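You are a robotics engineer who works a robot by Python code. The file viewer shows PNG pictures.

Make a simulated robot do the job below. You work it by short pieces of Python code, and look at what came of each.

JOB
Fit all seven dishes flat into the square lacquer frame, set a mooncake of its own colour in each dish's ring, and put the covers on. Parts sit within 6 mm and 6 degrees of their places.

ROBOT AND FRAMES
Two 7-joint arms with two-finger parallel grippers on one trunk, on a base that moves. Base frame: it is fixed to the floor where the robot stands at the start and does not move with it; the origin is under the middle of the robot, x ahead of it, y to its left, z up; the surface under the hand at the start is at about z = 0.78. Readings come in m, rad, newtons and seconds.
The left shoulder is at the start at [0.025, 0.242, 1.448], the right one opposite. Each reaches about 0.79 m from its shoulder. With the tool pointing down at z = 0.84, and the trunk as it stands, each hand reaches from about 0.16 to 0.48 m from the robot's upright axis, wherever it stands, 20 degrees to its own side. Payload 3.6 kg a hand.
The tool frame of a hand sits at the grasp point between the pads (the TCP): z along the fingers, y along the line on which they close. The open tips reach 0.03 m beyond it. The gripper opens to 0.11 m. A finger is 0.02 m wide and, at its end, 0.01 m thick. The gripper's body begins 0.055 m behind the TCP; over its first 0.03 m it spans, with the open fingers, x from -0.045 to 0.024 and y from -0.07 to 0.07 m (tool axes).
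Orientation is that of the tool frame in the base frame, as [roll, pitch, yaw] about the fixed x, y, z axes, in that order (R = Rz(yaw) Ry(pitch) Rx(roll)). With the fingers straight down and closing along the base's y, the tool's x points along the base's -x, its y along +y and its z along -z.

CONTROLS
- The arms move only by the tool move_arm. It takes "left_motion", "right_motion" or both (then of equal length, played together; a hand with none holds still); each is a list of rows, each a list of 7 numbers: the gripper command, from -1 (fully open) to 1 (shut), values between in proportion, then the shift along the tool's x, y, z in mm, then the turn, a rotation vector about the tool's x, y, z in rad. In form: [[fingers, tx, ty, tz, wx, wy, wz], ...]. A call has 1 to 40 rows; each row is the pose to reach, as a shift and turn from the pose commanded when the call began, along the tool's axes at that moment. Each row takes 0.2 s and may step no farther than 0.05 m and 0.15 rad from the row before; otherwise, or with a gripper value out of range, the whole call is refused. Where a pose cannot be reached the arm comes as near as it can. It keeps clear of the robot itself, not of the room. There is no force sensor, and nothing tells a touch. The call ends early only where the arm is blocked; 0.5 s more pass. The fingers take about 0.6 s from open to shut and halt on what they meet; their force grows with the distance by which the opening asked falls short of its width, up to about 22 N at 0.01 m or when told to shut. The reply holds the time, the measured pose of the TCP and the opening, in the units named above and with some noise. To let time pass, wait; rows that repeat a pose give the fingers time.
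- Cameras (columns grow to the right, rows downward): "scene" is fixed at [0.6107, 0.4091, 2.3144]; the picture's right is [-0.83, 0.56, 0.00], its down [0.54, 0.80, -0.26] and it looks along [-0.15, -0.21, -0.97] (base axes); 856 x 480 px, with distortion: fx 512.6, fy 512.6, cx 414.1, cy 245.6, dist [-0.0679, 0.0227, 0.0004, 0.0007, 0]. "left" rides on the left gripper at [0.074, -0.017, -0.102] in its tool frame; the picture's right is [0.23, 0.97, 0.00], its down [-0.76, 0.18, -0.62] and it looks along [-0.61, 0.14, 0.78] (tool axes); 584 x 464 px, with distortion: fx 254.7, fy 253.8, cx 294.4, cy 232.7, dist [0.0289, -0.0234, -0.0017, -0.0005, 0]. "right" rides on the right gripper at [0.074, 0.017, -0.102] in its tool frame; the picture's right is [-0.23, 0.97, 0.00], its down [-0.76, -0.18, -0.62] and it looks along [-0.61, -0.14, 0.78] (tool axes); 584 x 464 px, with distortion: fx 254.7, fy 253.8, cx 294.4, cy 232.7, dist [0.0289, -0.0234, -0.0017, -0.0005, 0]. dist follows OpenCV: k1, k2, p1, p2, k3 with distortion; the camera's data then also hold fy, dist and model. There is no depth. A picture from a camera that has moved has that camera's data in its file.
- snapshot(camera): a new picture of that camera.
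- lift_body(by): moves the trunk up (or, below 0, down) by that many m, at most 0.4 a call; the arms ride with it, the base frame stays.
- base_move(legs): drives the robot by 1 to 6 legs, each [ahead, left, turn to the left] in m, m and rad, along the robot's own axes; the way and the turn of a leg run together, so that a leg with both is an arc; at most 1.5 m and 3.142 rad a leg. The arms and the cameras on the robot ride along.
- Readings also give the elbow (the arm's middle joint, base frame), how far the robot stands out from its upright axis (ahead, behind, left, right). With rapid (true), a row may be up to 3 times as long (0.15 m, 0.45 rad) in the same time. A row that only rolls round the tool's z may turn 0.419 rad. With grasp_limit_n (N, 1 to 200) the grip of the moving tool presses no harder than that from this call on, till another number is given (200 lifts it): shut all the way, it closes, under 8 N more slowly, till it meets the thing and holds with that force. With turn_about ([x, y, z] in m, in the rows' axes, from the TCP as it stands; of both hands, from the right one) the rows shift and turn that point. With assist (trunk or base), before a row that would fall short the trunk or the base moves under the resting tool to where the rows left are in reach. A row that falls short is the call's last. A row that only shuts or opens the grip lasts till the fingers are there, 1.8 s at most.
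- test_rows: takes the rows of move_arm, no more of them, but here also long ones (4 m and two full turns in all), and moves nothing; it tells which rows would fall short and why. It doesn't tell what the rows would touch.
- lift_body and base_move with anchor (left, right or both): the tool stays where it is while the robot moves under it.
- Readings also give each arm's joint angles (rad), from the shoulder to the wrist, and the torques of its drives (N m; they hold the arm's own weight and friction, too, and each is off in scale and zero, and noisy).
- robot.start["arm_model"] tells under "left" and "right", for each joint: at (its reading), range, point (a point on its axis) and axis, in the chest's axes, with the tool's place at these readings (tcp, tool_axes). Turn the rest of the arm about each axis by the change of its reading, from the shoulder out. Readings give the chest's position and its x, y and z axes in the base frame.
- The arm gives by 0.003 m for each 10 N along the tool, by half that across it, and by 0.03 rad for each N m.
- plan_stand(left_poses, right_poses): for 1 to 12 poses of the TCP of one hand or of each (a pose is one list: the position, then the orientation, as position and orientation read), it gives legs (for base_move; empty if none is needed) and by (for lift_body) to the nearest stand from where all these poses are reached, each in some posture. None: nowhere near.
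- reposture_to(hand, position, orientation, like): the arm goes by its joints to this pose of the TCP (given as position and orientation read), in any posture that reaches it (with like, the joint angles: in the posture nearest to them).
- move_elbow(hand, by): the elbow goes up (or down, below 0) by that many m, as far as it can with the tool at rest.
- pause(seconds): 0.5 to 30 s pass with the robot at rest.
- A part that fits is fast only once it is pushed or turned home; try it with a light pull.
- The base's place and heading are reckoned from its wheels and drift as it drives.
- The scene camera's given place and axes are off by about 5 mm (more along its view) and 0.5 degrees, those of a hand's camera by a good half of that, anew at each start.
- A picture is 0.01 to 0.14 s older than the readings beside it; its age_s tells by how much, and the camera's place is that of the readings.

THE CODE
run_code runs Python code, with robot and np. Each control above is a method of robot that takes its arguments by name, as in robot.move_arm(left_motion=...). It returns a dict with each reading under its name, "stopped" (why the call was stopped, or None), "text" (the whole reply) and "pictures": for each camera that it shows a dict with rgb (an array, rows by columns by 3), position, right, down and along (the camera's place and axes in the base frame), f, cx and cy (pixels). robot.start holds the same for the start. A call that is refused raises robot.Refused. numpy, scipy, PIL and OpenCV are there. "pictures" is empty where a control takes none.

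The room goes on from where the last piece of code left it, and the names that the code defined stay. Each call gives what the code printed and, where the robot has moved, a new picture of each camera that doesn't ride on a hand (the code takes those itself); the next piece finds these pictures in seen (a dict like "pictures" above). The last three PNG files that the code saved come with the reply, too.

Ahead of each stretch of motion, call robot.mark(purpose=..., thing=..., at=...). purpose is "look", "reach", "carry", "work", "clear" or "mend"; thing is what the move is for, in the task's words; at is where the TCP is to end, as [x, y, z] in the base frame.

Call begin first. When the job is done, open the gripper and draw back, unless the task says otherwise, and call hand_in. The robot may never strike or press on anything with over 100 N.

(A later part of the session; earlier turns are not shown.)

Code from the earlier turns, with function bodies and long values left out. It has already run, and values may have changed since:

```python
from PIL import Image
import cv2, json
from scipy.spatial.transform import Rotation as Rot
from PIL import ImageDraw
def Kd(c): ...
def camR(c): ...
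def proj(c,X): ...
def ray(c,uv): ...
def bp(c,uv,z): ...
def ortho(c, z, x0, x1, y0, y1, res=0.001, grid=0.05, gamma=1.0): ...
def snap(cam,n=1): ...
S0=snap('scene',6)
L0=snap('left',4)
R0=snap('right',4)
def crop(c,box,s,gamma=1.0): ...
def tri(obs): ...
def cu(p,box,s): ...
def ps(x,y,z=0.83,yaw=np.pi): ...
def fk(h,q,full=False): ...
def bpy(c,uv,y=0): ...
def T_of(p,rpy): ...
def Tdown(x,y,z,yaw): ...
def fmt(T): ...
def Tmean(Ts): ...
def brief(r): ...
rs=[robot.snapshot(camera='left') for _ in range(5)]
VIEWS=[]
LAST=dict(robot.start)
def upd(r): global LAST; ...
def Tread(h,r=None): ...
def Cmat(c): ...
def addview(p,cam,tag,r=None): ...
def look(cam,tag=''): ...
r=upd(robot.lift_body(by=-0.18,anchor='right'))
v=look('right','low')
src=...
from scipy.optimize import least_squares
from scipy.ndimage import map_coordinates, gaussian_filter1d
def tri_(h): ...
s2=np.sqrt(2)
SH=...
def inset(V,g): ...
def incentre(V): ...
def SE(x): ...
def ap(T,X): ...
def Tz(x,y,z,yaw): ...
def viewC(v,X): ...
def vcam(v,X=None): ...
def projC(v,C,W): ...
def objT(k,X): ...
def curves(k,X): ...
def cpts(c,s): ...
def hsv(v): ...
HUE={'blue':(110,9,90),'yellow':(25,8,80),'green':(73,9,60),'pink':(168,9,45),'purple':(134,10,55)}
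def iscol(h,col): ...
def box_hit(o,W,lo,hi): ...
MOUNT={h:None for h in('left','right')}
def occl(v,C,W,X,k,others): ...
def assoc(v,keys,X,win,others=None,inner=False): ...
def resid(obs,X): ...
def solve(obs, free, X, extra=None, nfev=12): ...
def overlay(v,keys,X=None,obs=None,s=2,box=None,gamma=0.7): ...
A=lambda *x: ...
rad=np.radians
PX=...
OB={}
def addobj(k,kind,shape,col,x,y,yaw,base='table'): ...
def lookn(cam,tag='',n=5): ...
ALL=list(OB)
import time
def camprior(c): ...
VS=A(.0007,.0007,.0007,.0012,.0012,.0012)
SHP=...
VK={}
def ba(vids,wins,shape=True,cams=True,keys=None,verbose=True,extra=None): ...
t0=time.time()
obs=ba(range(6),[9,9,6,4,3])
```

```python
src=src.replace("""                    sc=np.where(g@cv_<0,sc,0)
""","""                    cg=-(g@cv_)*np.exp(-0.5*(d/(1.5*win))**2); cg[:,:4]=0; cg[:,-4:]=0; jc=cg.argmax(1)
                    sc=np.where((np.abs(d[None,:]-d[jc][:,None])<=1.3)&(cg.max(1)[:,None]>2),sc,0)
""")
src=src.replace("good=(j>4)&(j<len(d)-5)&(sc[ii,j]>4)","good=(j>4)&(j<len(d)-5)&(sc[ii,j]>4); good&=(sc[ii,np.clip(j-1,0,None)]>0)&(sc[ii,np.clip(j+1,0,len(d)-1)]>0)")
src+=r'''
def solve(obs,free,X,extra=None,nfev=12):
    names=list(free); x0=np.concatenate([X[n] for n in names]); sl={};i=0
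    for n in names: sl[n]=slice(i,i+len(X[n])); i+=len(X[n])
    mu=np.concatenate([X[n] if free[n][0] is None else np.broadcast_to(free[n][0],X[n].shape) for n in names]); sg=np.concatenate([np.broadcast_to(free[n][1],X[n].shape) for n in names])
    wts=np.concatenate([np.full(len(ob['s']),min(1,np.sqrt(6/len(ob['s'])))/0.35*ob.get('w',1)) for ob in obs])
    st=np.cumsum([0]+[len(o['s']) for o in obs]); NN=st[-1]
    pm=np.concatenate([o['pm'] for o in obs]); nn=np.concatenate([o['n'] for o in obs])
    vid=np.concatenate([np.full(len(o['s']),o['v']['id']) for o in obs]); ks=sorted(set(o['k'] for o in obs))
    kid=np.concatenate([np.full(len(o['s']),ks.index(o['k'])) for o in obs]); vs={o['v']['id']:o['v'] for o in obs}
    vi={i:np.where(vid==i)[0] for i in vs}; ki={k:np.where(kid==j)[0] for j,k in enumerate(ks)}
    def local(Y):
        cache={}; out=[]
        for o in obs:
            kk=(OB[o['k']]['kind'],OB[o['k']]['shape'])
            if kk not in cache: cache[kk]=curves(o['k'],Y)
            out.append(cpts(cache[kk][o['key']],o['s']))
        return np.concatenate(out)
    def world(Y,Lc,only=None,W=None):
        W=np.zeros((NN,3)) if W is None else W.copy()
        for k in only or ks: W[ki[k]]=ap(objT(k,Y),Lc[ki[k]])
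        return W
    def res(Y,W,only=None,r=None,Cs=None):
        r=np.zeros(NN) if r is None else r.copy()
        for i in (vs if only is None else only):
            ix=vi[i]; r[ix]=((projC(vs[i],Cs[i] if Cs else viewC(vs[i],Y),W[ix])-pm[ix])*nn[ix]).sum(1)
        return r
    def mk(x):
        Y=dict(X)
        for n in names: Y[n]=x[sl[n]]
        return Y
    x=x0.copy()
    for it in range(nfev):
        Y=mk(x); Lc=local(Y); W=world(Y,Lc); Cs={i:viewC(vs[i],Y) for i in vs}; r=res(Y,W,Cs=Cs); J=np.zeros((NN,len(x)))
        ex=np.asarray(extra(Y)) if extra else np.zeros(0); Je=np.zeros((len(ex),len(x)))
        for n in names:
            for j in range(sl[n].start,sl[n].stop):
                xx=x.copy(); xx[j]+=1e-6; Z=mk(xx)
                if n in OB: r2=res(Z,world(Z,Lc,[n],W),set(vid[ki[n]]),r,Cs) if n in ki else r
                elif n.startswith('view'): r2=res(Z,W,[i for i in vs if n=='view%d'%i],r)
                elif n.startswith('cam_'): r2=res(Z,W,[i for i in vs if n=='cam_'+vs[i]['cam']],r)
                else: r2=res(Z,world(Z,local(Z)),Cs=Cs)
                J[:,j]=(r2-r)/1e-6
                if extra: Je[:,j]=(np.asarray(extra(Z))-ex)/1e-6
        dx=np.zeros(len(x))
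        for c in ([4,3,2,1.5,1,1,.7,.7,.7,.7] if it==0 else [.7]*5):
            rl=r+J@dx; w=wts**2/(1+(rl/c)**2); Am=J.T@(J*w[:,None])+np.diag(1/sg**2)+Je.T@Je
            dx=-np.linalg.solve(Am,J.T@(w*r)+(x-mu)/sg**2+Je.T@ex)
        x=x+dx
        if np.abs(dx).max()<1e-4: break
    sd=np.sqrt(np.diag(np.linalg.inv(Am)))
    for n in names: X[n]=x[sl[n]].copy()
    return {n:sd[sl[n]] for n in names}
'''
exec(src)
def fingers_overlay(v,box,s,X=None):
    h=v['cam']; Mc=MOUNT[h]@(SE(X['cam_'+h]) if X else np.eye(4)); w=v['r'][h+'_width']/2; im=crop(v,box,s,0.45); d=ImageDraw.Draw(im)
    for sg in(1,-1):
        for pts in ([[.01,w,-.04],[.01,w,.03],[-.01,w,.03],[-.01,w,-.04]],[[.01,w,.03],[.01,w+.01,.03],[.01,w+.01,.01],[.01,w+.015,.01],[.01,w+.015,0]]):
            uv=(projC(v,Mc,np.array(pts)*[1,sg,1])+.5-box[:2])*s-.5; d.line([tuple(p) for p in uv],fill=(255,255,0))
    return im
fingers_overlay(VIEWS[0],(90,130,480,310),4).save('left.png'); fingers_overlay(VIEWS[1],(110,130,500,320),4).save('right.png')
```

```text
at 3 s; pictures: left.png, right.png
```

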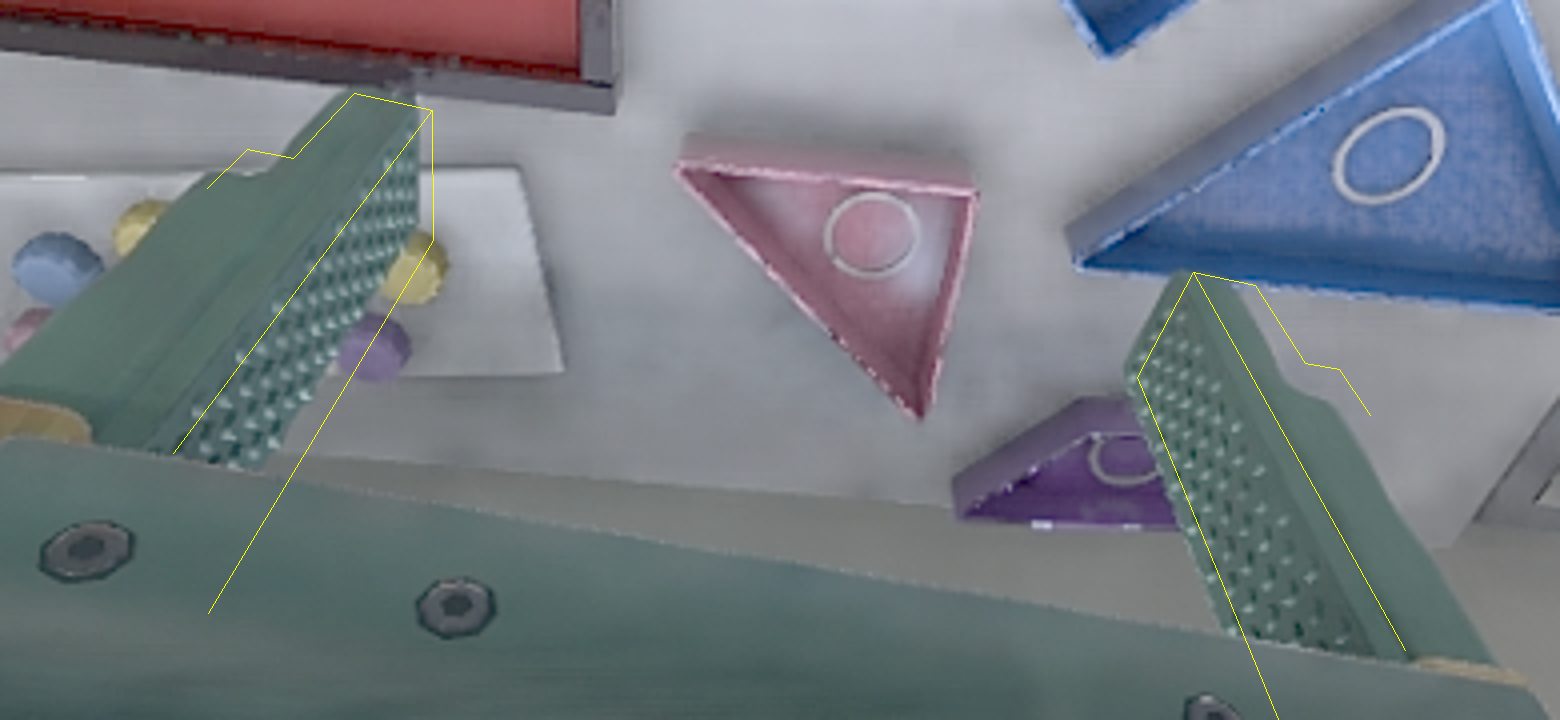

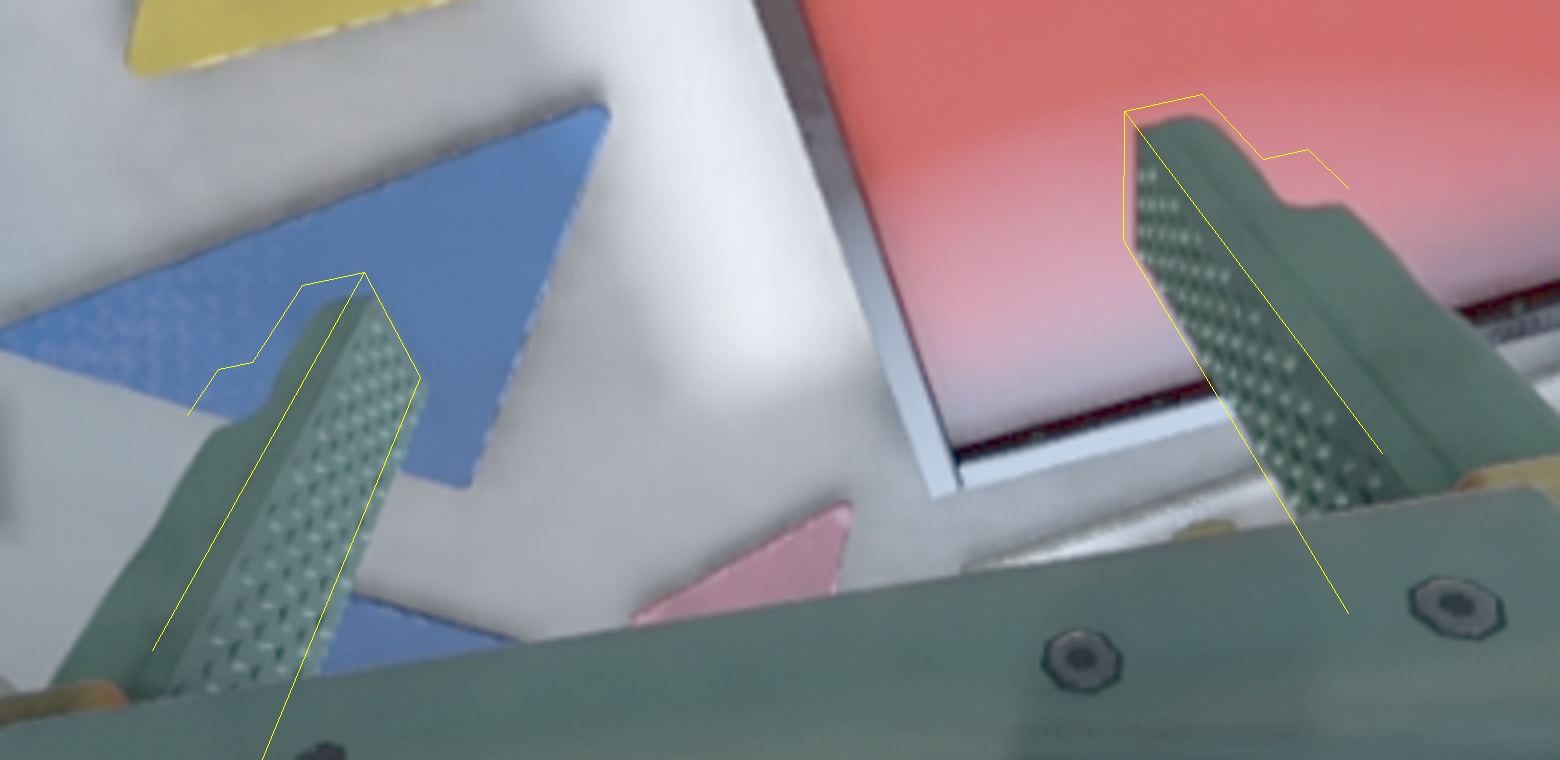

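```python
def tile(items,s=14,r=12,gamma=0.5):
    W=2*r*s; im=Image.new('RGB',(W*4,W*((len(items)+3)//4)))
    for i,(v,(u,w)) in enumerate(items):
        b=(int(round(u))-r,int(round(w))-r,int(round(u))+r,int(round(w))+r); t=crop(v,b,s,gamma); d=ImageDraw.Draw(t)
        x=(u+.5-b[0])*s-.5; y=(w+.5-b[1])*s-.5; d.line([(x-12,y),(x+12,y)],fill='red'); d.line([(x,y-12),(x,y+12)],fill='red'); d.text((2,2),'%d: %.1f %.1f'%(i,u,w),fill='yellow')
        im.paste(t,((i%4)*W,(i//4)*W))
    return im
GM={'left':[cu(p,(90,130),4) for p in [(415,96),(419,226),(1178,271),(1124,367),(87,550),(456,607)]]+[cu(p,(0,0),2) for p in [(788,622),(924,643)]],
    'right':[cu(p,(110,130),4) for p in [(372,295),(428,392),(1137,130),(1135,255)]]+[cu(p,(0,0),2) for p in [(240,666),(376,646)]]+[cu(p,(110,130),4) for p in [(1081,660),(1457,607)]]}
tile([(VIEWS[3],p) for p in GM['left']]+[(VIEWS[0],p) for p in GM['left'][:4]]).save('left.png'); tile([(VIEWS[1],p) for p in GM['right']]).save('right.png')
```

```text
at 3 s; pictures: left.png, right.png
```

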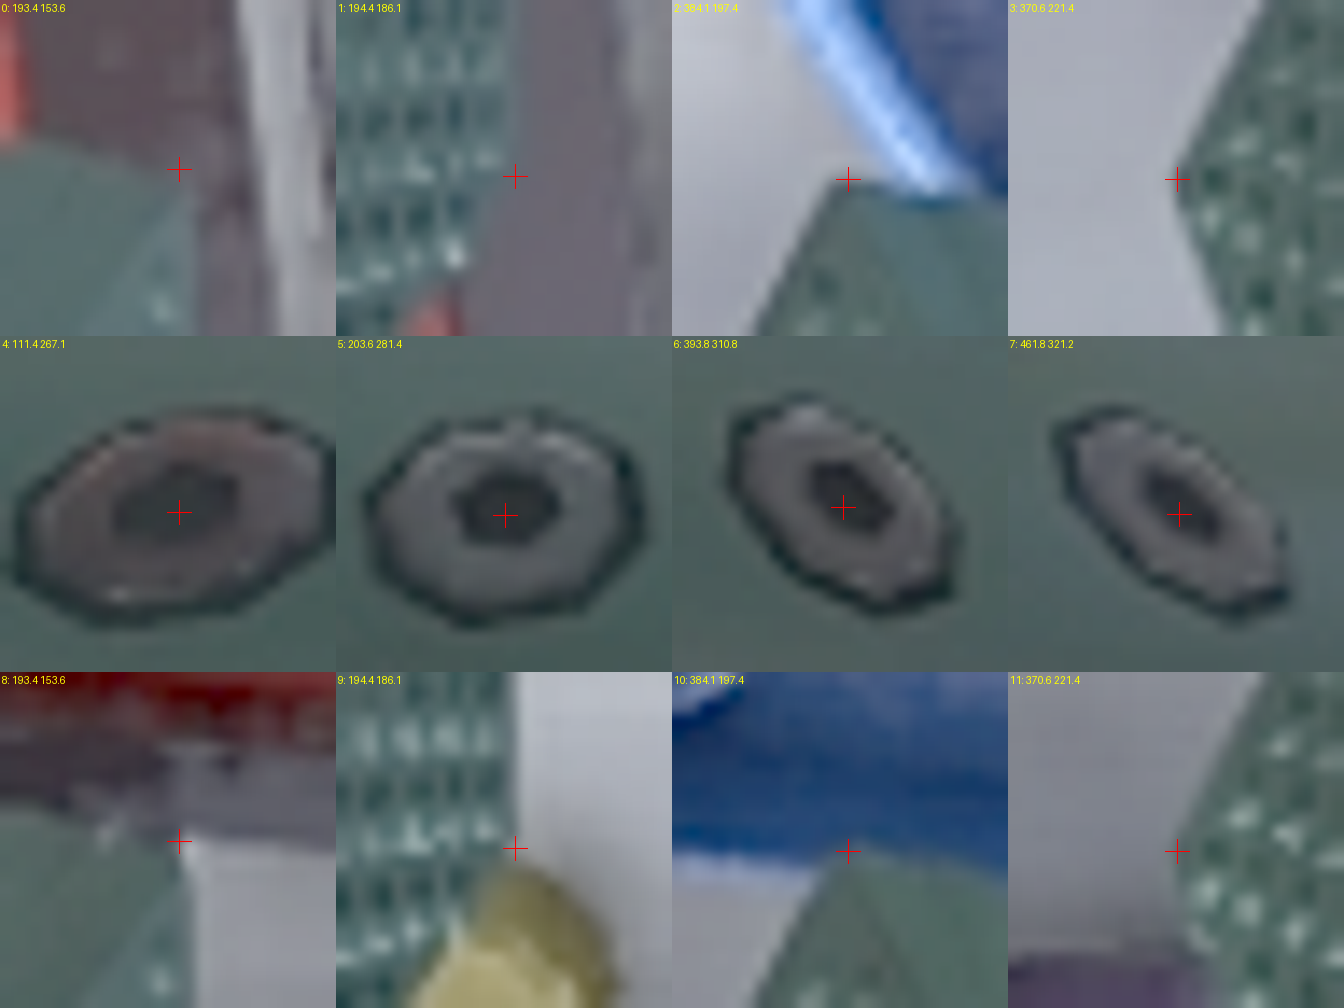

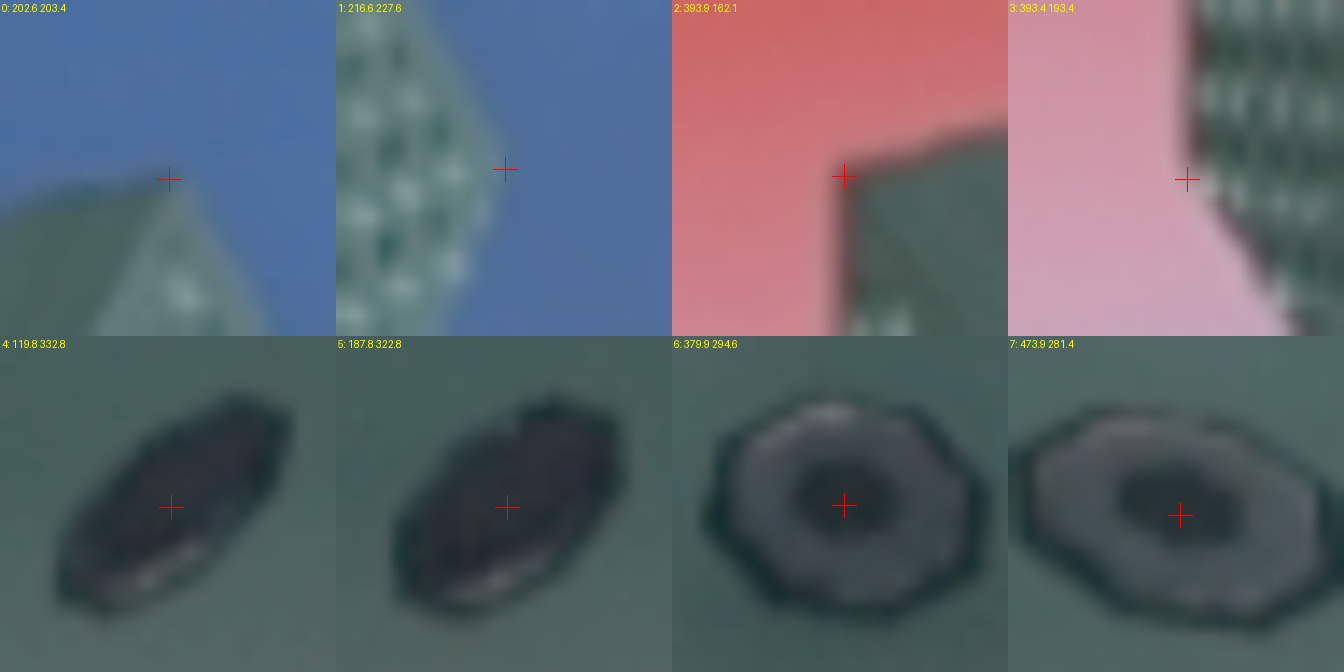

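```python
GM={'left':A((194.4,155.0),(194.5,185.6),(383.0,197.4),(370.2,221.6),(111.2,267.4),(203.6,281.6),(393.8,310.7),(461.5,321.1)),
    'right':A((203.4,202.6),(216.7,227.5),(393.3,161.2),(393.2,192.5),(119.9,332.6),(188.0,322.8),(380.0,294.9),(473.9,281.4))}
PX['grip']=A(0.01,0.03,0.055,0.024,-0.06,0.05,0.025)
GPR=(PX['grip'].copy(),A(.001,.001,.0005,.003,.01,.02,.02))
def gres(X):
    xt,zt,w,xs,zs,y1,y2=X['grip']; G=A((xt,-w,zt),(-xt,-w,zt),(xt,w,zt),(-xt,w,zt),(xs,-y1,zs),(xs,-y2,zs),(xs,y2,zs),(xs,y1,zs))
    return np.concatenate([((projC(VIEWS[0],MOUNT[h]@SE(X['cam_'+h]),G)-GM[h])/0.5).ravel() for h in('left','right')])
def f(x):
    X={'cam_left':x[:6],'cam_right':x[6:12],'grip':x[12:]}
    return np.r_[gres(X),x[:6]/camprior('left')[1],x[6:12]/camprior('left')[1],(x[12:]-GPR[0])/GPR[1]]
s=least_squares(f,np.r_[np.zeros(12),PX['grip']],x_scale=1e-3); print((s.x*1000).round(2)); print((s.fun[:32]*.5).round(2)); print((np.sqrt(np.diag(np.linalg.inv(s.jac.T@s.jac)))*1000).round(2))
PX['cam_left']=s.x[:6].copy(); PX['cam_right']=s.x[6:12].copy(); PX['grip']=s.x[12:].copy(); PX['cam_scene']=np.zeros(6)
SHP['grip']=GPR
for k,v_ in {'a':.0675,'g':.002,'H':.029,'rz':.004,'Wo':.149,'Wi':.137,'fh':.024,'gc':.002,'ch':.008,'z0':.779}.items(): PX[k]=A(v_)
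for i in (0,1,3,4): PX['view%d'%i]=np.zeros(6)
PX['cyA']=A(0.329,-0.34,rad(90))
VK[0]=['F','b1','b2','pk','y2','pu','cpk']; VK[3]=['F','b1','b2','pk']; VK[1]=VK[4]=['F','cbA','cyA','cyB','cpu','cpk']
t0=time.time(); obs=ba([0,1,3,4],[9,7,5,4,3],extra=gres); print(time.time()-t0)
overlay(VIEWS[3],ALL,obs=obs).save('left.png'); overlay(VIEWS[4],ALL,obs=obs).save('right.png'); overlay(VIEWS[0],ALL,obs=obs).save('s.png')
```

```text
[  2.53   0.98  -0.55  -2.52   0.22  -8.55  -0.85  -1.53   0.23   4.39
  -4.16   5.56   9.51  30.02  55.    23.01 -62.82  45.11  24.73]
[-0.3   0.08 -0.05  0.32  0.34 -0.39 -0.08  0.27  0.01  0.08  0.09 -0.11
 -0.08 -0.07  0.04 -0.02  0.05 -0.02  0.12 -0.24 -0.13  0.34 -0.17 -0.4
 -0.18 -0.03  0.09 -0.11  0.23  0.01 -0.09  0.2 ]
[0.4  0.75 1.26 3.51 2.53 1.51 0.43 0.75 1.25 3.54 2.67 1.53 0.14 0.92
 0.43 0.8  1.19 0.72 0.41]
view 0 left 554 med|r| 0.11 [-0.7  0.3  0.2 -0.3 -1.3  0.3]
view 1 right 415 med|r| 0.12 [-0.1  0.9  0.3 -0.5 -0.2 -0.6]
view 3 left 230 med|r| 0.14 [ 0.6 -0.3 -0.1 -0.3  0.5 -1.1]
view 4 right 417 med|r| 0.12 [ 0.2 -0.9 -0.5  1.1 -0.4  0. ]
F [403.7 -49.7] -82.55 sd [0.8 0.4] 0.09
b1 [380.5 284.1] -82.52 sd [0.8 0.8] 0.09
b2 [493.  436.1] 97.63 sd [1.1 1.4] 0.15
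cbA [ 451.4 -379.2] -82.48 sd [1.  1.1] 0.13
cpk [ 654.8 -269.3] 159.52 sd [1.5 1.2] 0.31
cpu [ 331.3 -516.7] -84.44 sd [1.  1.5] 0.14
cyA [ 330.8 -340.8] 90.66 sd [0.8 0.9] 0.19
cyB [ 459.6 -576.7] 10.29 sd [1.1 1.7] 0.34
pk [575.2 230.2] 52.36 sd [1.2 0.8] 0.27
pu [660.9 400.6] -80.67 sd [1.6 1.4] 0.7
y2 [310.2 478.9] 161.31 sd [1.  1.6] 0.44
cam_left [ 2.7   0.77 -0.59 -4.45 -1.34 -9.32] sd [0.21 0.61 1.23 1.65 1.35 1.18]
cam_right [-0.82 -1.53  0.2   4.9  -4.89  5.17] sd [0.24 0.62 1.23 1.84 1.46 1.18]
z0 [779.22] sd [1.78]
a [66.4] sd [0.34]
g [0.58] sd [0.28]
H [29.28] sd [0.37]
rz [5.36] sd [0.26]
ro [21.62] sd [0.12]
ri [18.04] sd [0.11]
Wo [151.25] sd [0.33]
Wi [137.31] sd [0.3]
fh [18.67] sd [1.13]
gc [1.01] sd [0.16]
ch [5.31] sd [1.16]
plug [3.86] sd [1.11]
grip [  9.51  30.02  55.01  23.16 -62.86  45.05  24.7 ] sd [0.14 0.92 0.42 0.54 1.1  0.54 0.3 ]
10.816052198410034
at 3 s; pictures: left.png, right.png, s.png
```

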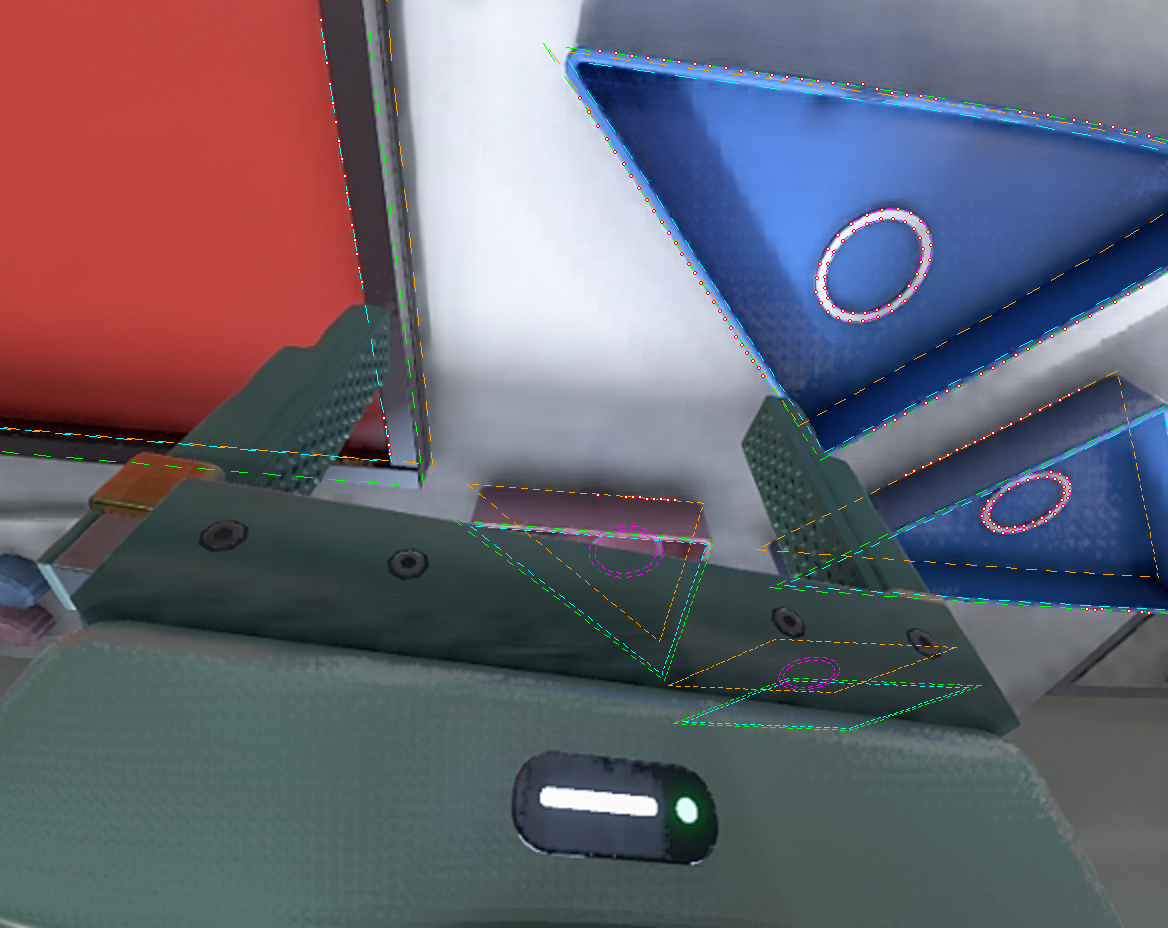

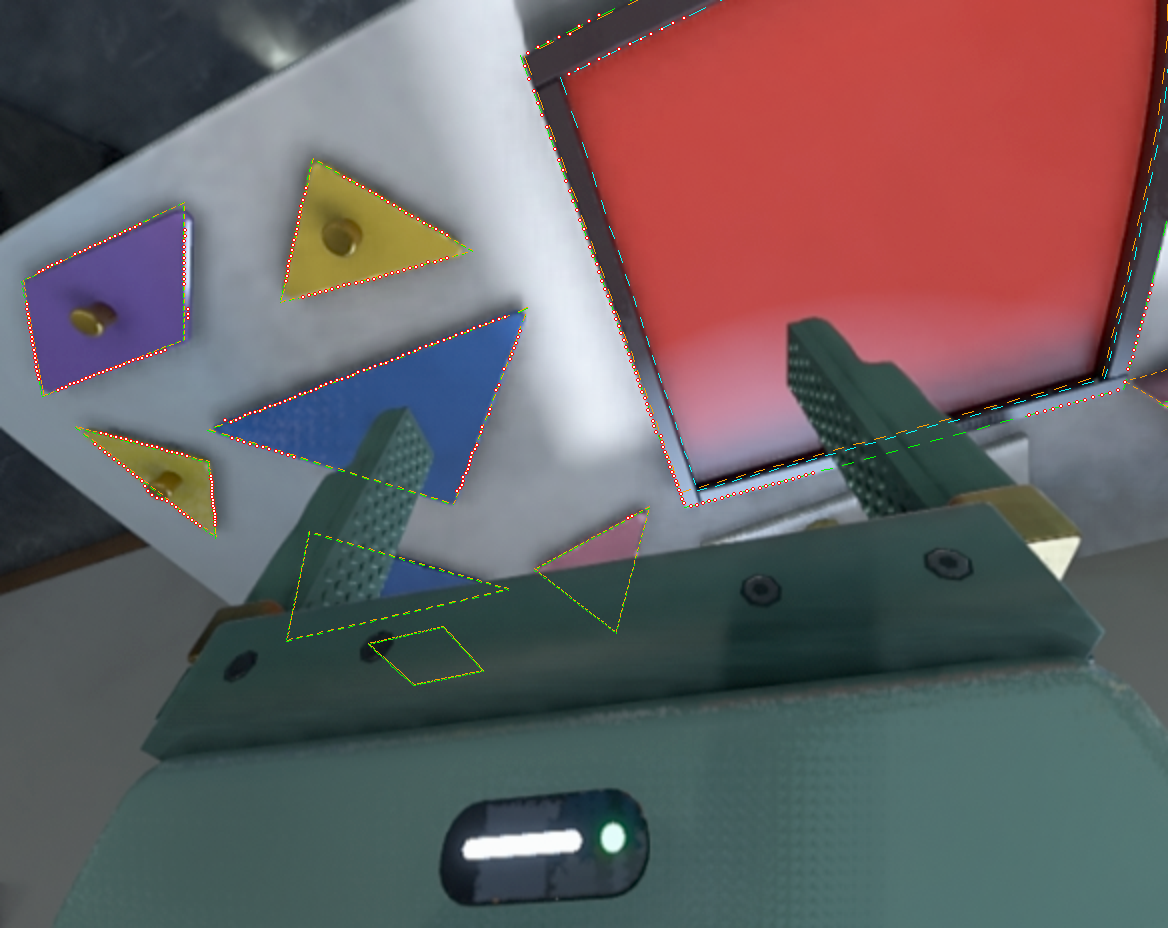

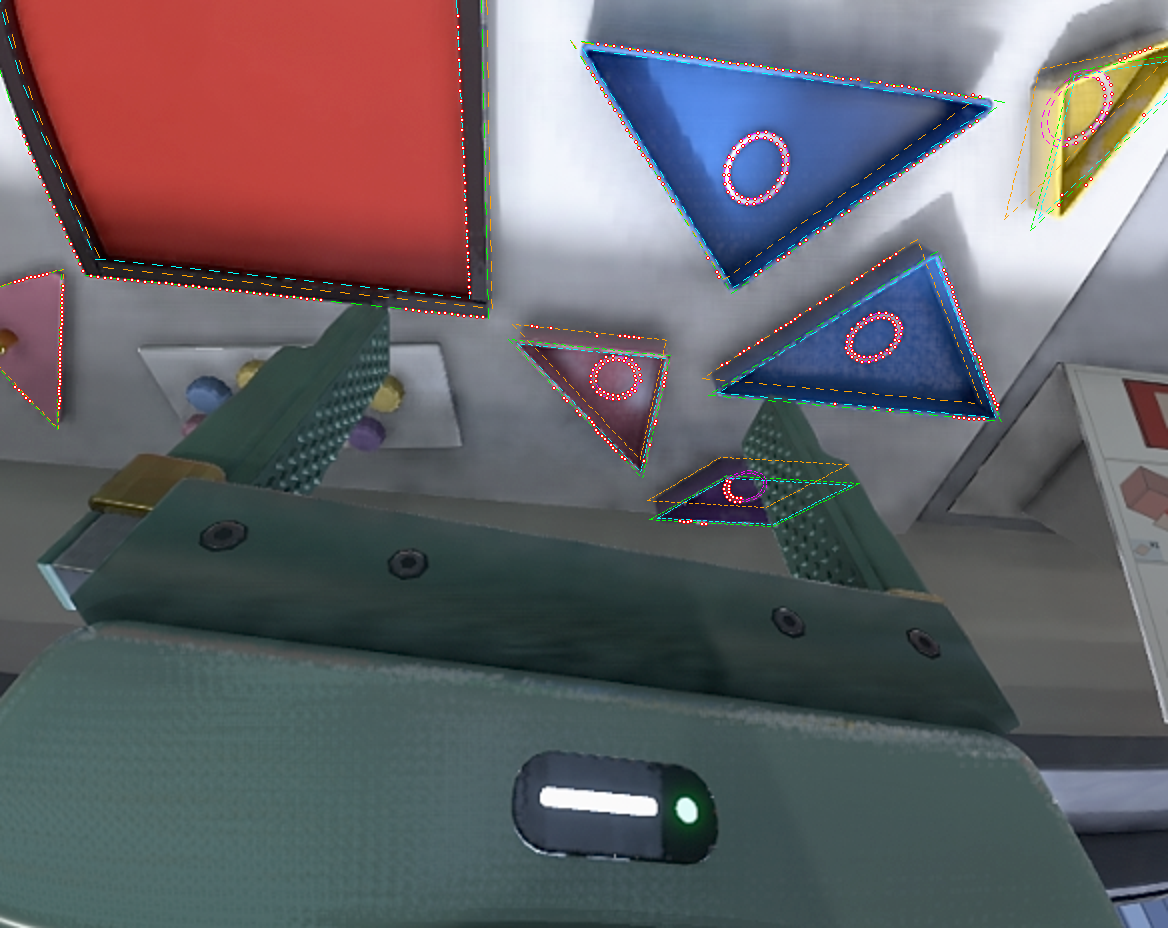

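```python
src2=r'''
from scipy.spatial.transform import Slerp
inv=np.linalg.inv
def gcmd(w): return float(np.clip(1-w/0.055,-1,1))
def path(T0,wps,v=0.2,om=0.62,acc=0.45,blend=0.035,vend=None,slow=0.02,nmin=0):
    # wps: list of 4x4; corners rounded; returns poses at 0.2 s steps
    Ts=[T0]+list(wps); Pp=np.array([T[:3,3] for T in Ts]); Rs=Rot.from_matrix([T[:3,:3] for T in Ts]); n=len(Ts)-1
    L=np.linalg.norm(np.diff(Pp,axis=0),axis=1); An=np.array([(Rs[i].inv()*Rs[i+1]).magnitude() for i in range(n)])
    M=np.maximum(np.maximum(L,An*v/om),1e-5); cum=np.r_[0,np.cumsum(M)]; sl=Slerp(cum,Rs)
    lin=lambda s:np.stack([np.interp(s,cum,Pp[:,j]) for j in range(3)],-1)
    s=np.linspace(0,cum[-1],600); Q=lin(s); Rq=sl(np.clip(s,0,cum[-1])).as_matrix()
    for i in range(1,n):
        bl=blend[i-1] if np.ndim(blend) else blend
        b0=min(bl*M[i-1]/max(L[i-1],1e-5),M[i-1]*(0.5 if i>1 else 0.75)); b1=min(bl*M[i]/max(L[i],1e-5),M[i]*(0.5 if i<n-1 else 0.75))
        m=(s>cum[i]-b0)&(s<cum[i]+b1)
        if not m.any(): continue
        u=((s[m]-(cum[i]-b0))/(b0+b1))[:,None]; Q[m]=(1-u)**2*lin(cum[i]-b0)+2*u*(1-u)*Pp[i]+u**2*lin(cum[i]+b1)
        r0=(Rs[i].inv()*sl(cum[i]-b0)).as_rotvec(); r1=(Rs[i].inv()*sl(cum[i]+b1)).as_rotvec()
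        Rq[m]=(Rs[i]*Rot.from_rotvec((1-u)**2*r0+u**2*r1)).as_matrix()
    Rr=Rot.from_matrix(Rq); dl=np.linalg.norm(np.diff(Q,axis=0),axis=1); da=(Rr[:-1].inv()*Rr[1:]).magnitude()
    dm=np.maximum(np.maximum(dl,da*v/om),1e-9); cm=np.r_[0,np.cumsum(dm)]
    vv=np.minimum(v,np.minimum(np.sqrt(2*acc*cm+1e-4),np.sqrt(2*acc*(cm[-1]-cm)+1e-4)))
    if vend: vv=np.minimum(vv,np.sqrt(vend**2+2*acc*np.maximum(0,cm[-1]-cm-slow)))
    t=np.r_[0,np.cumsum(dm/(0.5*(vv[1:]+vv[:-1])))]; N=max(1,nmin,int(np.ceil(t[-1]/0.2-0.15))); out=[]
    sl2=Slerp(t,Rr)
    for tt in np.linspace(0,t[-1],N+1)[1:]:
        T=np.eye(4); T[:3,3]=[np.interp(tt,t,Q[:,j]) for j in range(3)]; T[:3,:3]=sl2(min(tt,t[-1])).as_matrix(); out.append(T)
    out[-1]=Ts[-1].copy(); return out
def rows(T0,poses,g):
    out=[]
    for i,T in enumerate(poses):
        D=inv(T0)@T; out.append([float(g[i] if np.ndim(g) else g)]+[float(x) for x in np.r_[D[:3,3]*1000,Rot.from_matrix(D[:3,:3]).as_rotvec()]])
    return out
def up(T,dz): T=T.copy(); T[2,3]+=dz; return T
def Ttool(v):
    return viewC(v,PX)@inv(MOUNT[v['cam']]@SE(PX['cam_'+v['cam']]))
def wall_grasp(shape,side,flip,ztip,shift=0.0):
    # tool pose in the dish's frame; tool x along the wall's CCW direction (flip: against it)
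    V,N=inset(SH[shape]*PX['a'][0],PX['g'][0]+PX['t'][0]/2); n=N[side]; e=np.array([-n[1],n[0]]); p=n*(n@V[side])+e*shift
    return Tdown(p[0],p[1],ztip+0.03,np.arctan2(e[1],e[0])+(np.pi if flip else 0))
def test(h,T0,poses):
    r=robot.test_rows(**{h+'_motion':rows(T0,poses,0.5)}); return r['text']
def show(r,h):
    print('t',r['time'],'stopped',r['stopped'],fmt(Tread(h,r)),'w',r[h+'_width'],'q',np.round(r[h+'_joint angles'],2).tolist(),'elbow',np.round(r[h+'_elbow'],3).tolist(),'chest',np.round(r['chest position'],4).tolist())
    ex=[l for l in r['text'].split('\n') if not any(l.startswith(k) for k in('time','left_','right_','trunk travel','robot x','stands out','chest'))]
    if ex: print('   ',ex)
'''
exec(src2)
# layout, in units of a about the frame's centre (u to the right, v away)
NOM={'b1':([(4,4),(4,0),(2,2)],90),'b2':([(0,4),(4,4),(2,2)],180),'pk':([(0,0),(0,2),(2,0)],135),'y1':([(4,0),(2,0),(3,1)],0),'gr':([(2,2),(3,1),(2,0),(1,1)],45),'y2':([(2,2),(1,1),(1,3)],-90),'pu':([(0,4),(0,2),(1,1),(1,3)],90)}
for k,(V,an) in NOM.items():
    c=np.mean(V,0); W=ap(Tz(c[0],c[1],0,rad(an)),np.c_[SH[OB[k]['shape']],np.zeros(len(V))])[:,:2]
    assert all(np.abs(np.array(V)-w).sum(1).min()<1e-6 for w in W),k
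from scipy.optimize import minimize
KS=list(NOM); r2_=1/np.sqrt(2)
ADJ=[('b1','b2',(-r2_,r2_)),('b1','gr',(-r2_,-r2_)),('b1','y1',(-r2_,-r2_)),('b2','y2',(-r2_,-r2_)),('b2','pu',(-r2_,-r2_)),('gr','y1',(r2_,-r2_)),('gr','y2',(-r2_,r2_)),('gr','pk',(-r2_,-r2_)),('pu','pk',(-r2_,-r2_)),('y2','pu',(-1,0))]
WALL=[('b1',(1,0)),('b2',(0,1)),('y1',(0,-1)),('pk',(0,-1)),('pk',(-1,0)),('pu',(-1,0))]
def gaps(x):
    D={k:x[2*i:2*i+2] for i,k in enumerate(KS)}; g=PX['g'][0]*1000; sl=(PX['Wi'][0]-2*PX['a'][0])*1000
    return np.array([2*g+(D[b_]-D[a_])@np.array(n) for a_,b_,n in ADJ]+[sl+g-D[k]@np.array(n) for k,n in WALL])
s=minimize(lambda x:np.exp(-gaps(x)/0.7).sum()*100+0.06*(x**2).sum(),np.zeros(14)); DISP={k:s.x[2*i:2*i+2]/1000 for i,k in enumerate(KS)}
print({k:(v*1000).round(1).tolist() for k,v in DISP.items()}); print(gaps(s.x).round(1))
def slot(k,extra=0):
    V,an=NOM[k]; c=(np.mean(V,0)-2)*PX['a'][0]+DISP[k]; return objT('F',PX)@Tz(c[0],c[1],PX['fb'][0],rad(an+extra))
G=wall_grasp('L',2,False,0.008); Tg=objT('b1',PX)@G; Tp=slot('b1')@G; print(fmt(Tg),fmt(Tp))
T0=Tread('left')
print(test('left',T0,[up(Tg,.047),Tg,up(Tg,.06),up(Tp,.05),Tp]))
crop(VIEWS[3],(150,130,260,260),9,0.5).save('left.png'); crop(VIEWS[4],(320,200,400,265),14,0.5).save('right.png')
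```

```text
{'b1': [2.3, 0.9], 'b2': [1.2, 2.3], 'pk': [-1.7, -1.7], 'y1': [2.2, -2.0], 'gr': [0.7, -0.8], 'y2': [-0.3, 1.0], 'pu': [-2.0, 1.9]}
[3.  3.5 3.3 3.2 3.8 3.1 3.1 3.5 3.5 2.9 2.8 2.8 3.1 3.4 3.4 3.1]
([417.3, 332.1, 817.2], [180.0, 0.0, 142.48]) ([368.4, -102.8, 829.2], [-180.0, 0.0, -127.55])
left hand would fall short: row 4, 5 (row 4: the arm would meet the robot's body; short by 0.017 m and 0.07 rad; the last pose is in reach with the trunk moved by -0.1 m; with assist the robot looks for a place from which the rows are in reach)
at 3 s; pictures: scene, left.png, right.png
```

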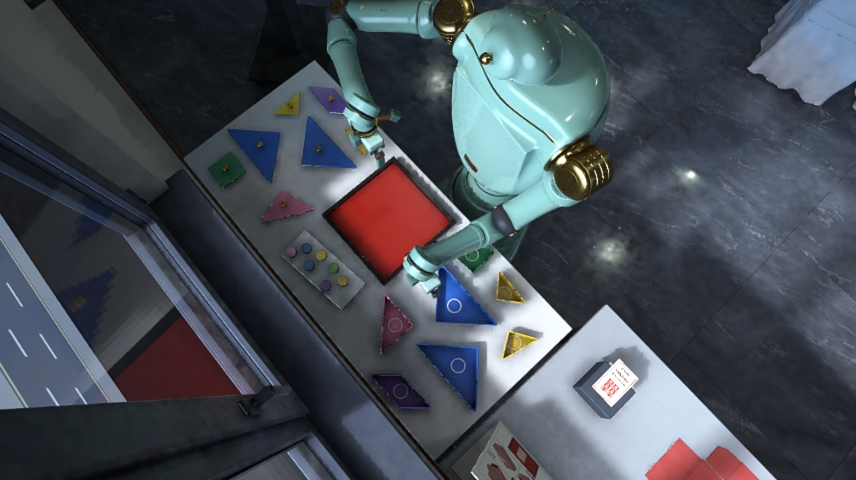

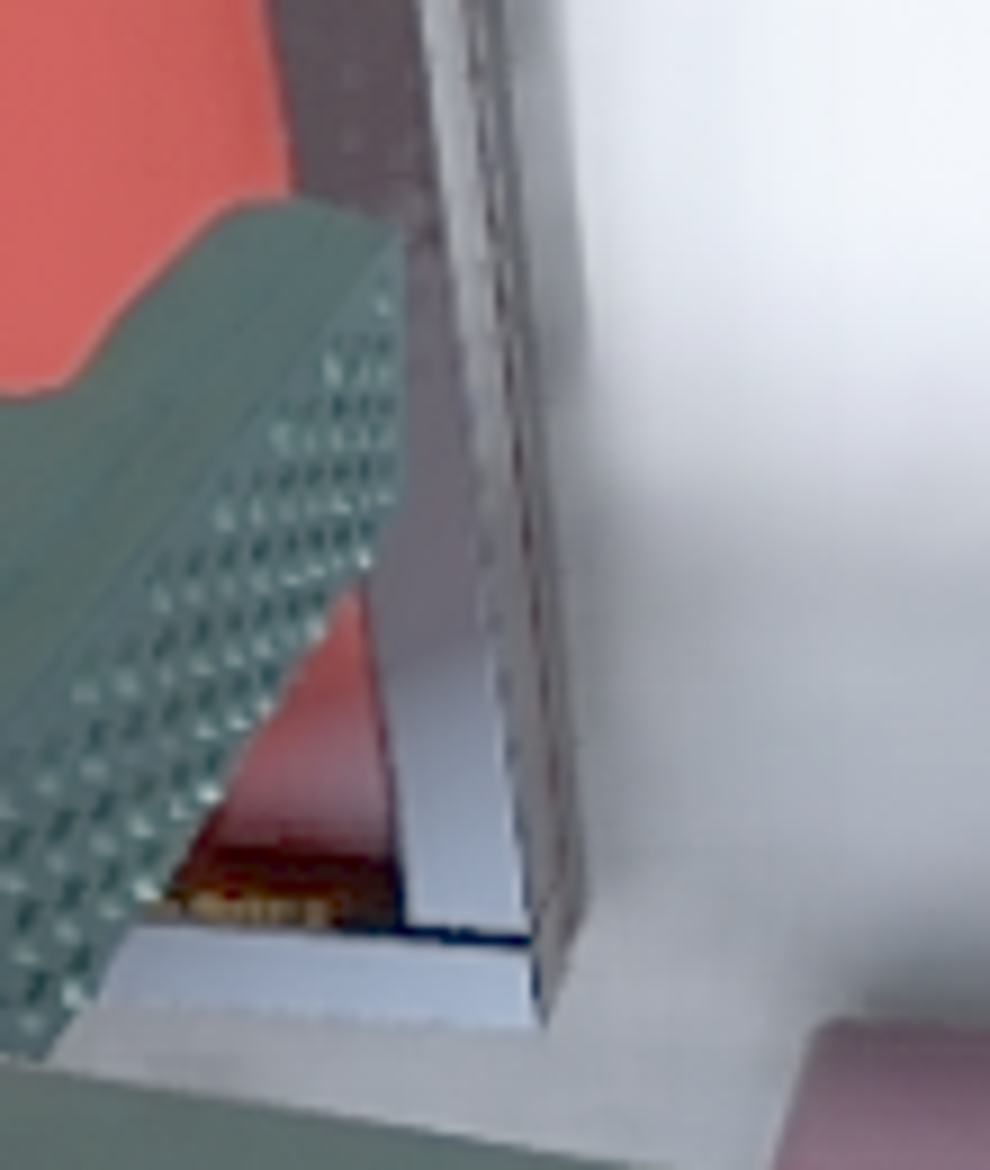

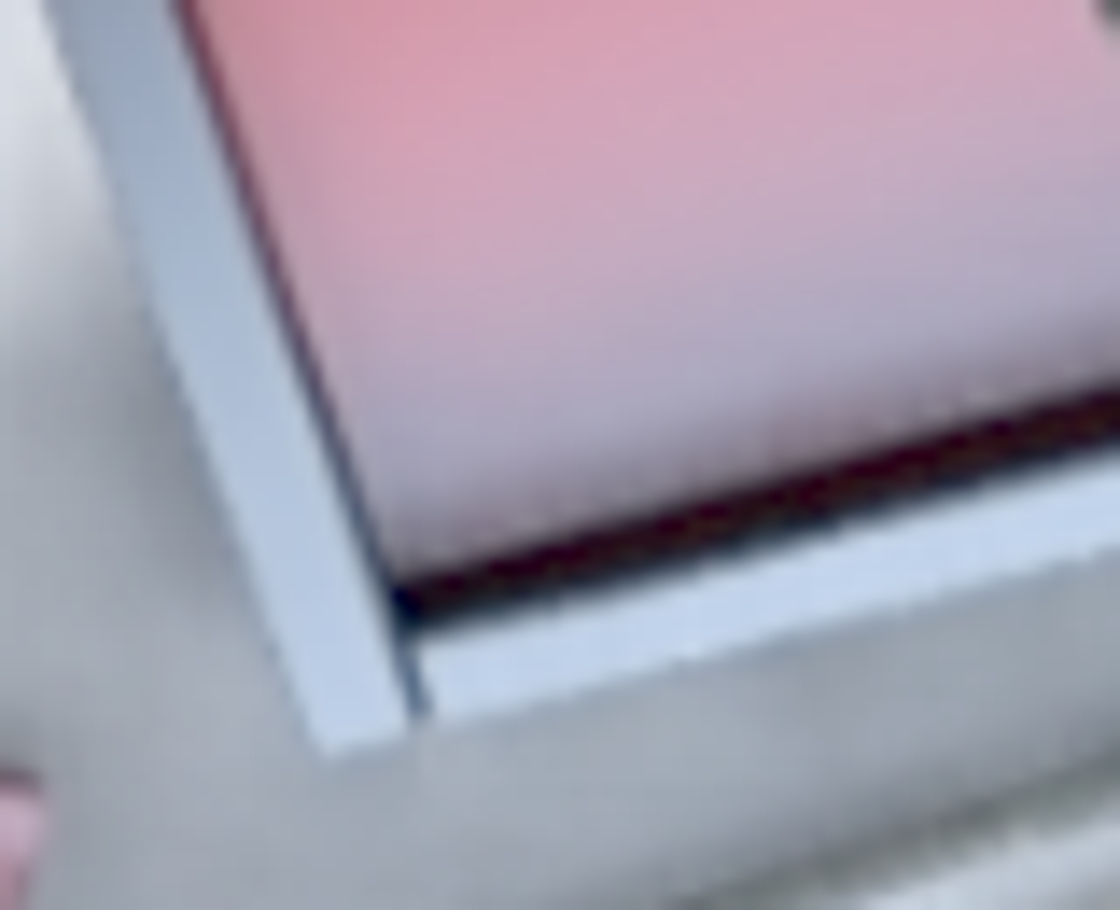

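```python
TR0=Tread('right'); TRp=Tdown(0.36,-0.42,1.03,np.pi)
def test2(pl,pr): return robot.test_rows(left_motion=rows(Tread('left'),pl,0.5),right_motion=rows(Tread('right'),pr,-1))['text']
for side,flip in((2,False),(2,True),(1,False),(1,True),(0,False),(0,True)):
    G=wall_grasp('L',side,flip,0.008); Tg=objT('b1',PX)@G; Tp=slot('b1')@G
    print(side,flip,fmt(Tg),fmt(Tp),'\n   ',test2([up(Tg,.047),Tg,up(Tg,.06),up(Tp,.05),Tp],[TRp]*5)[:260])
```

```text
2 False ([417.3, 332.1, 817.2], [180.0, 0.0, 142.48]) ([368.4, -102.8, 829.2], [-180.0, 0.0, -127.55]) 
    every row is in reach
2 True ([417.3, 332.1, 817.2], [180.0, 0.0, -37.52]) ([368.4, -102.8, 829.2], [180.0, 0.0, 52.45]) 
    every row is in reach
1 False ([428.5, 247.3, 817.2], [180.0, 0.0, 52.48]) ([453.2, -91.7, 829.2], [180.0, 0.0, 142.45]) 
    every row is in reach
1 True ([428.5, 247.3, 817.2], [-180.0, 0.0, -127.52]) ([453.2, -91.7, 829.2], [180.0, 0.0, -37.55]) 
    left hand would fall short: row 4, 5 (row 4: the arm would meet the robot's body; short by 0.328 m and 1.518 rad; another posture of the arm reaches the last pose; with assist the robot looks for a place from which the rows are in reach)
0 False ([338.7, 278.6, 817.2], [180.0, 0.0, -82.52]) ([421.8, -181.5, 829.2], [180.0, 0.0, 7.45]) 
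    left hand would fall short: row 1, 3, 4, 5 (row 1: the arm would meet the robot's body; short by 0.138 m and 1.676 rad; the last pose is in reach with the trunk moved by -0.35 m; with assist the robot looks for a place from which the rows are in reach)
0 True ([338.7, 278.6, 817.2], [180.0, 0.0, 97.48]) ([421.8, -181.5, 829.2], [180.0, 0.0, -172.55]) 
    left hand would fall short: row 1, 4, 5 (row 1: the arm would meet the robot's body; short by 0.138 m and 1.431 rad; the last pose is in reach with the trunk moved by -0.35 m; with assist the robot looks for a place from which the rows are in reach)
at 3 s; pictures: scene
```

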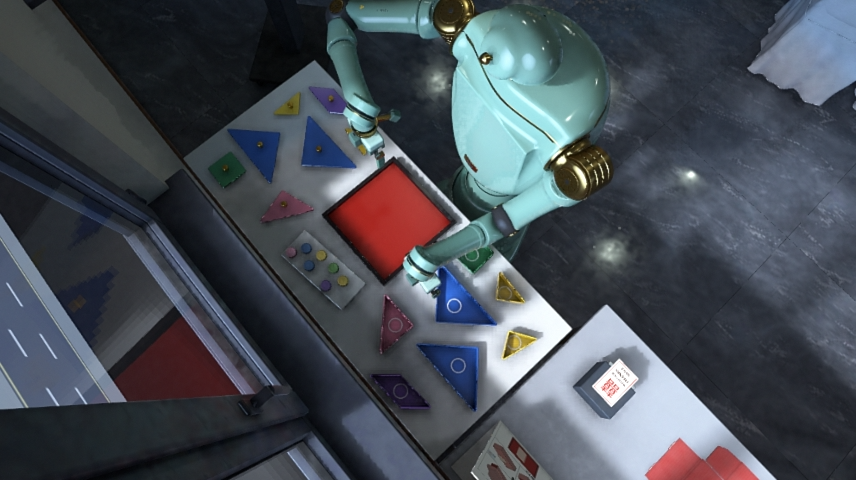

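```python
def run(h,poses,g,T0=None,other=None,**kw):
    T0=Tread(h) if T0 is None else T0; m={h+'_motion':rows(T0,poses,g)}
    if other:
        h2,p2,g2=other; p2=list(p2)+[p2[-1]]*(len(poses)-len(p2)); m[h2+'_motion']=rows(Tread(h2),p2,g2)
    r=upd(robot.move_arm(**m,**kw)); show(r,h); return r
G=wall_grasp('L',2,False,0.008); Tg=objT('b1',PX)@G; Th=up(Tg,0.045)
robot.mark(purpose='reach',thing='large blue dish',at=Tg[:3,3].tolist())
pl=path(Tread('left'),[Th]); pr=path(Tread('right'),[TRp]); n=max(len(pl),len(pr)); pl=path(Tread('left'),[Th],nmin=n); pr=path(Tread('right'),[TRp],nmin=n)
print(n,test2(pl,pr))
r=run('left',pl,gcmd(0.028),other=('right',pr,-1)); show(r,'right'); print(fmt(Th),r['pictures'].keys())
vl=lookn('left','hover b1'); vr=lookn('right','aside'); print(vl['id'],vr['id'])
for v in (vl,vr): print(fmt(Ttool(v)))
overlay(vl,ALL).save('left.png'); overlay(vr,ALL).save('right.png')
```

```text
8 every row is in reach
t 5.1 stopped None ([419.5, 330.8, 861.2], [-179.74, -0.17, 142.38]) w 0.0279 q [0.28, 0.33, -0.02, 1.72, 1.31, -2.47, 0.38] elbow [0.137, 0.342, 0.983] chest [0.0302, 0.0006, 1.2694]
    ["left joints allow a turn about the tool's z of: [3.491, -2.443]", "right joints allow a turn about the tool's z of: [1.745, -4.014]"]
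t 5.1 stopped None ([359.4, -419.3, 1027.2], [-179.98, -0.06, -179.97]) w 0.11 q [1.14, 1.48, -1.19, 2.06, 2.02, -1.78, 1.12] elbow [0.1, -0.55, 1.25] chest [0.0302, 0.0006, 1.2694]
    ["left joints allow a turn about the tool's z of: [3.491, -2.443]", "right joints allow a turn about the tool's z of: [1.745, -4.014]"]
([417.3, 332.1, 862.2], [180.0, 0.0, 142.48]) dict_keys([])
6 7
([418.1, 330.8, 861.9], [-179.76, -0.12, 142.52])
([359.7, -420.2, 1027.9], [179.89, -0.03, -179.97])
at 5 s; pictures: scene, left.png, right.png
```

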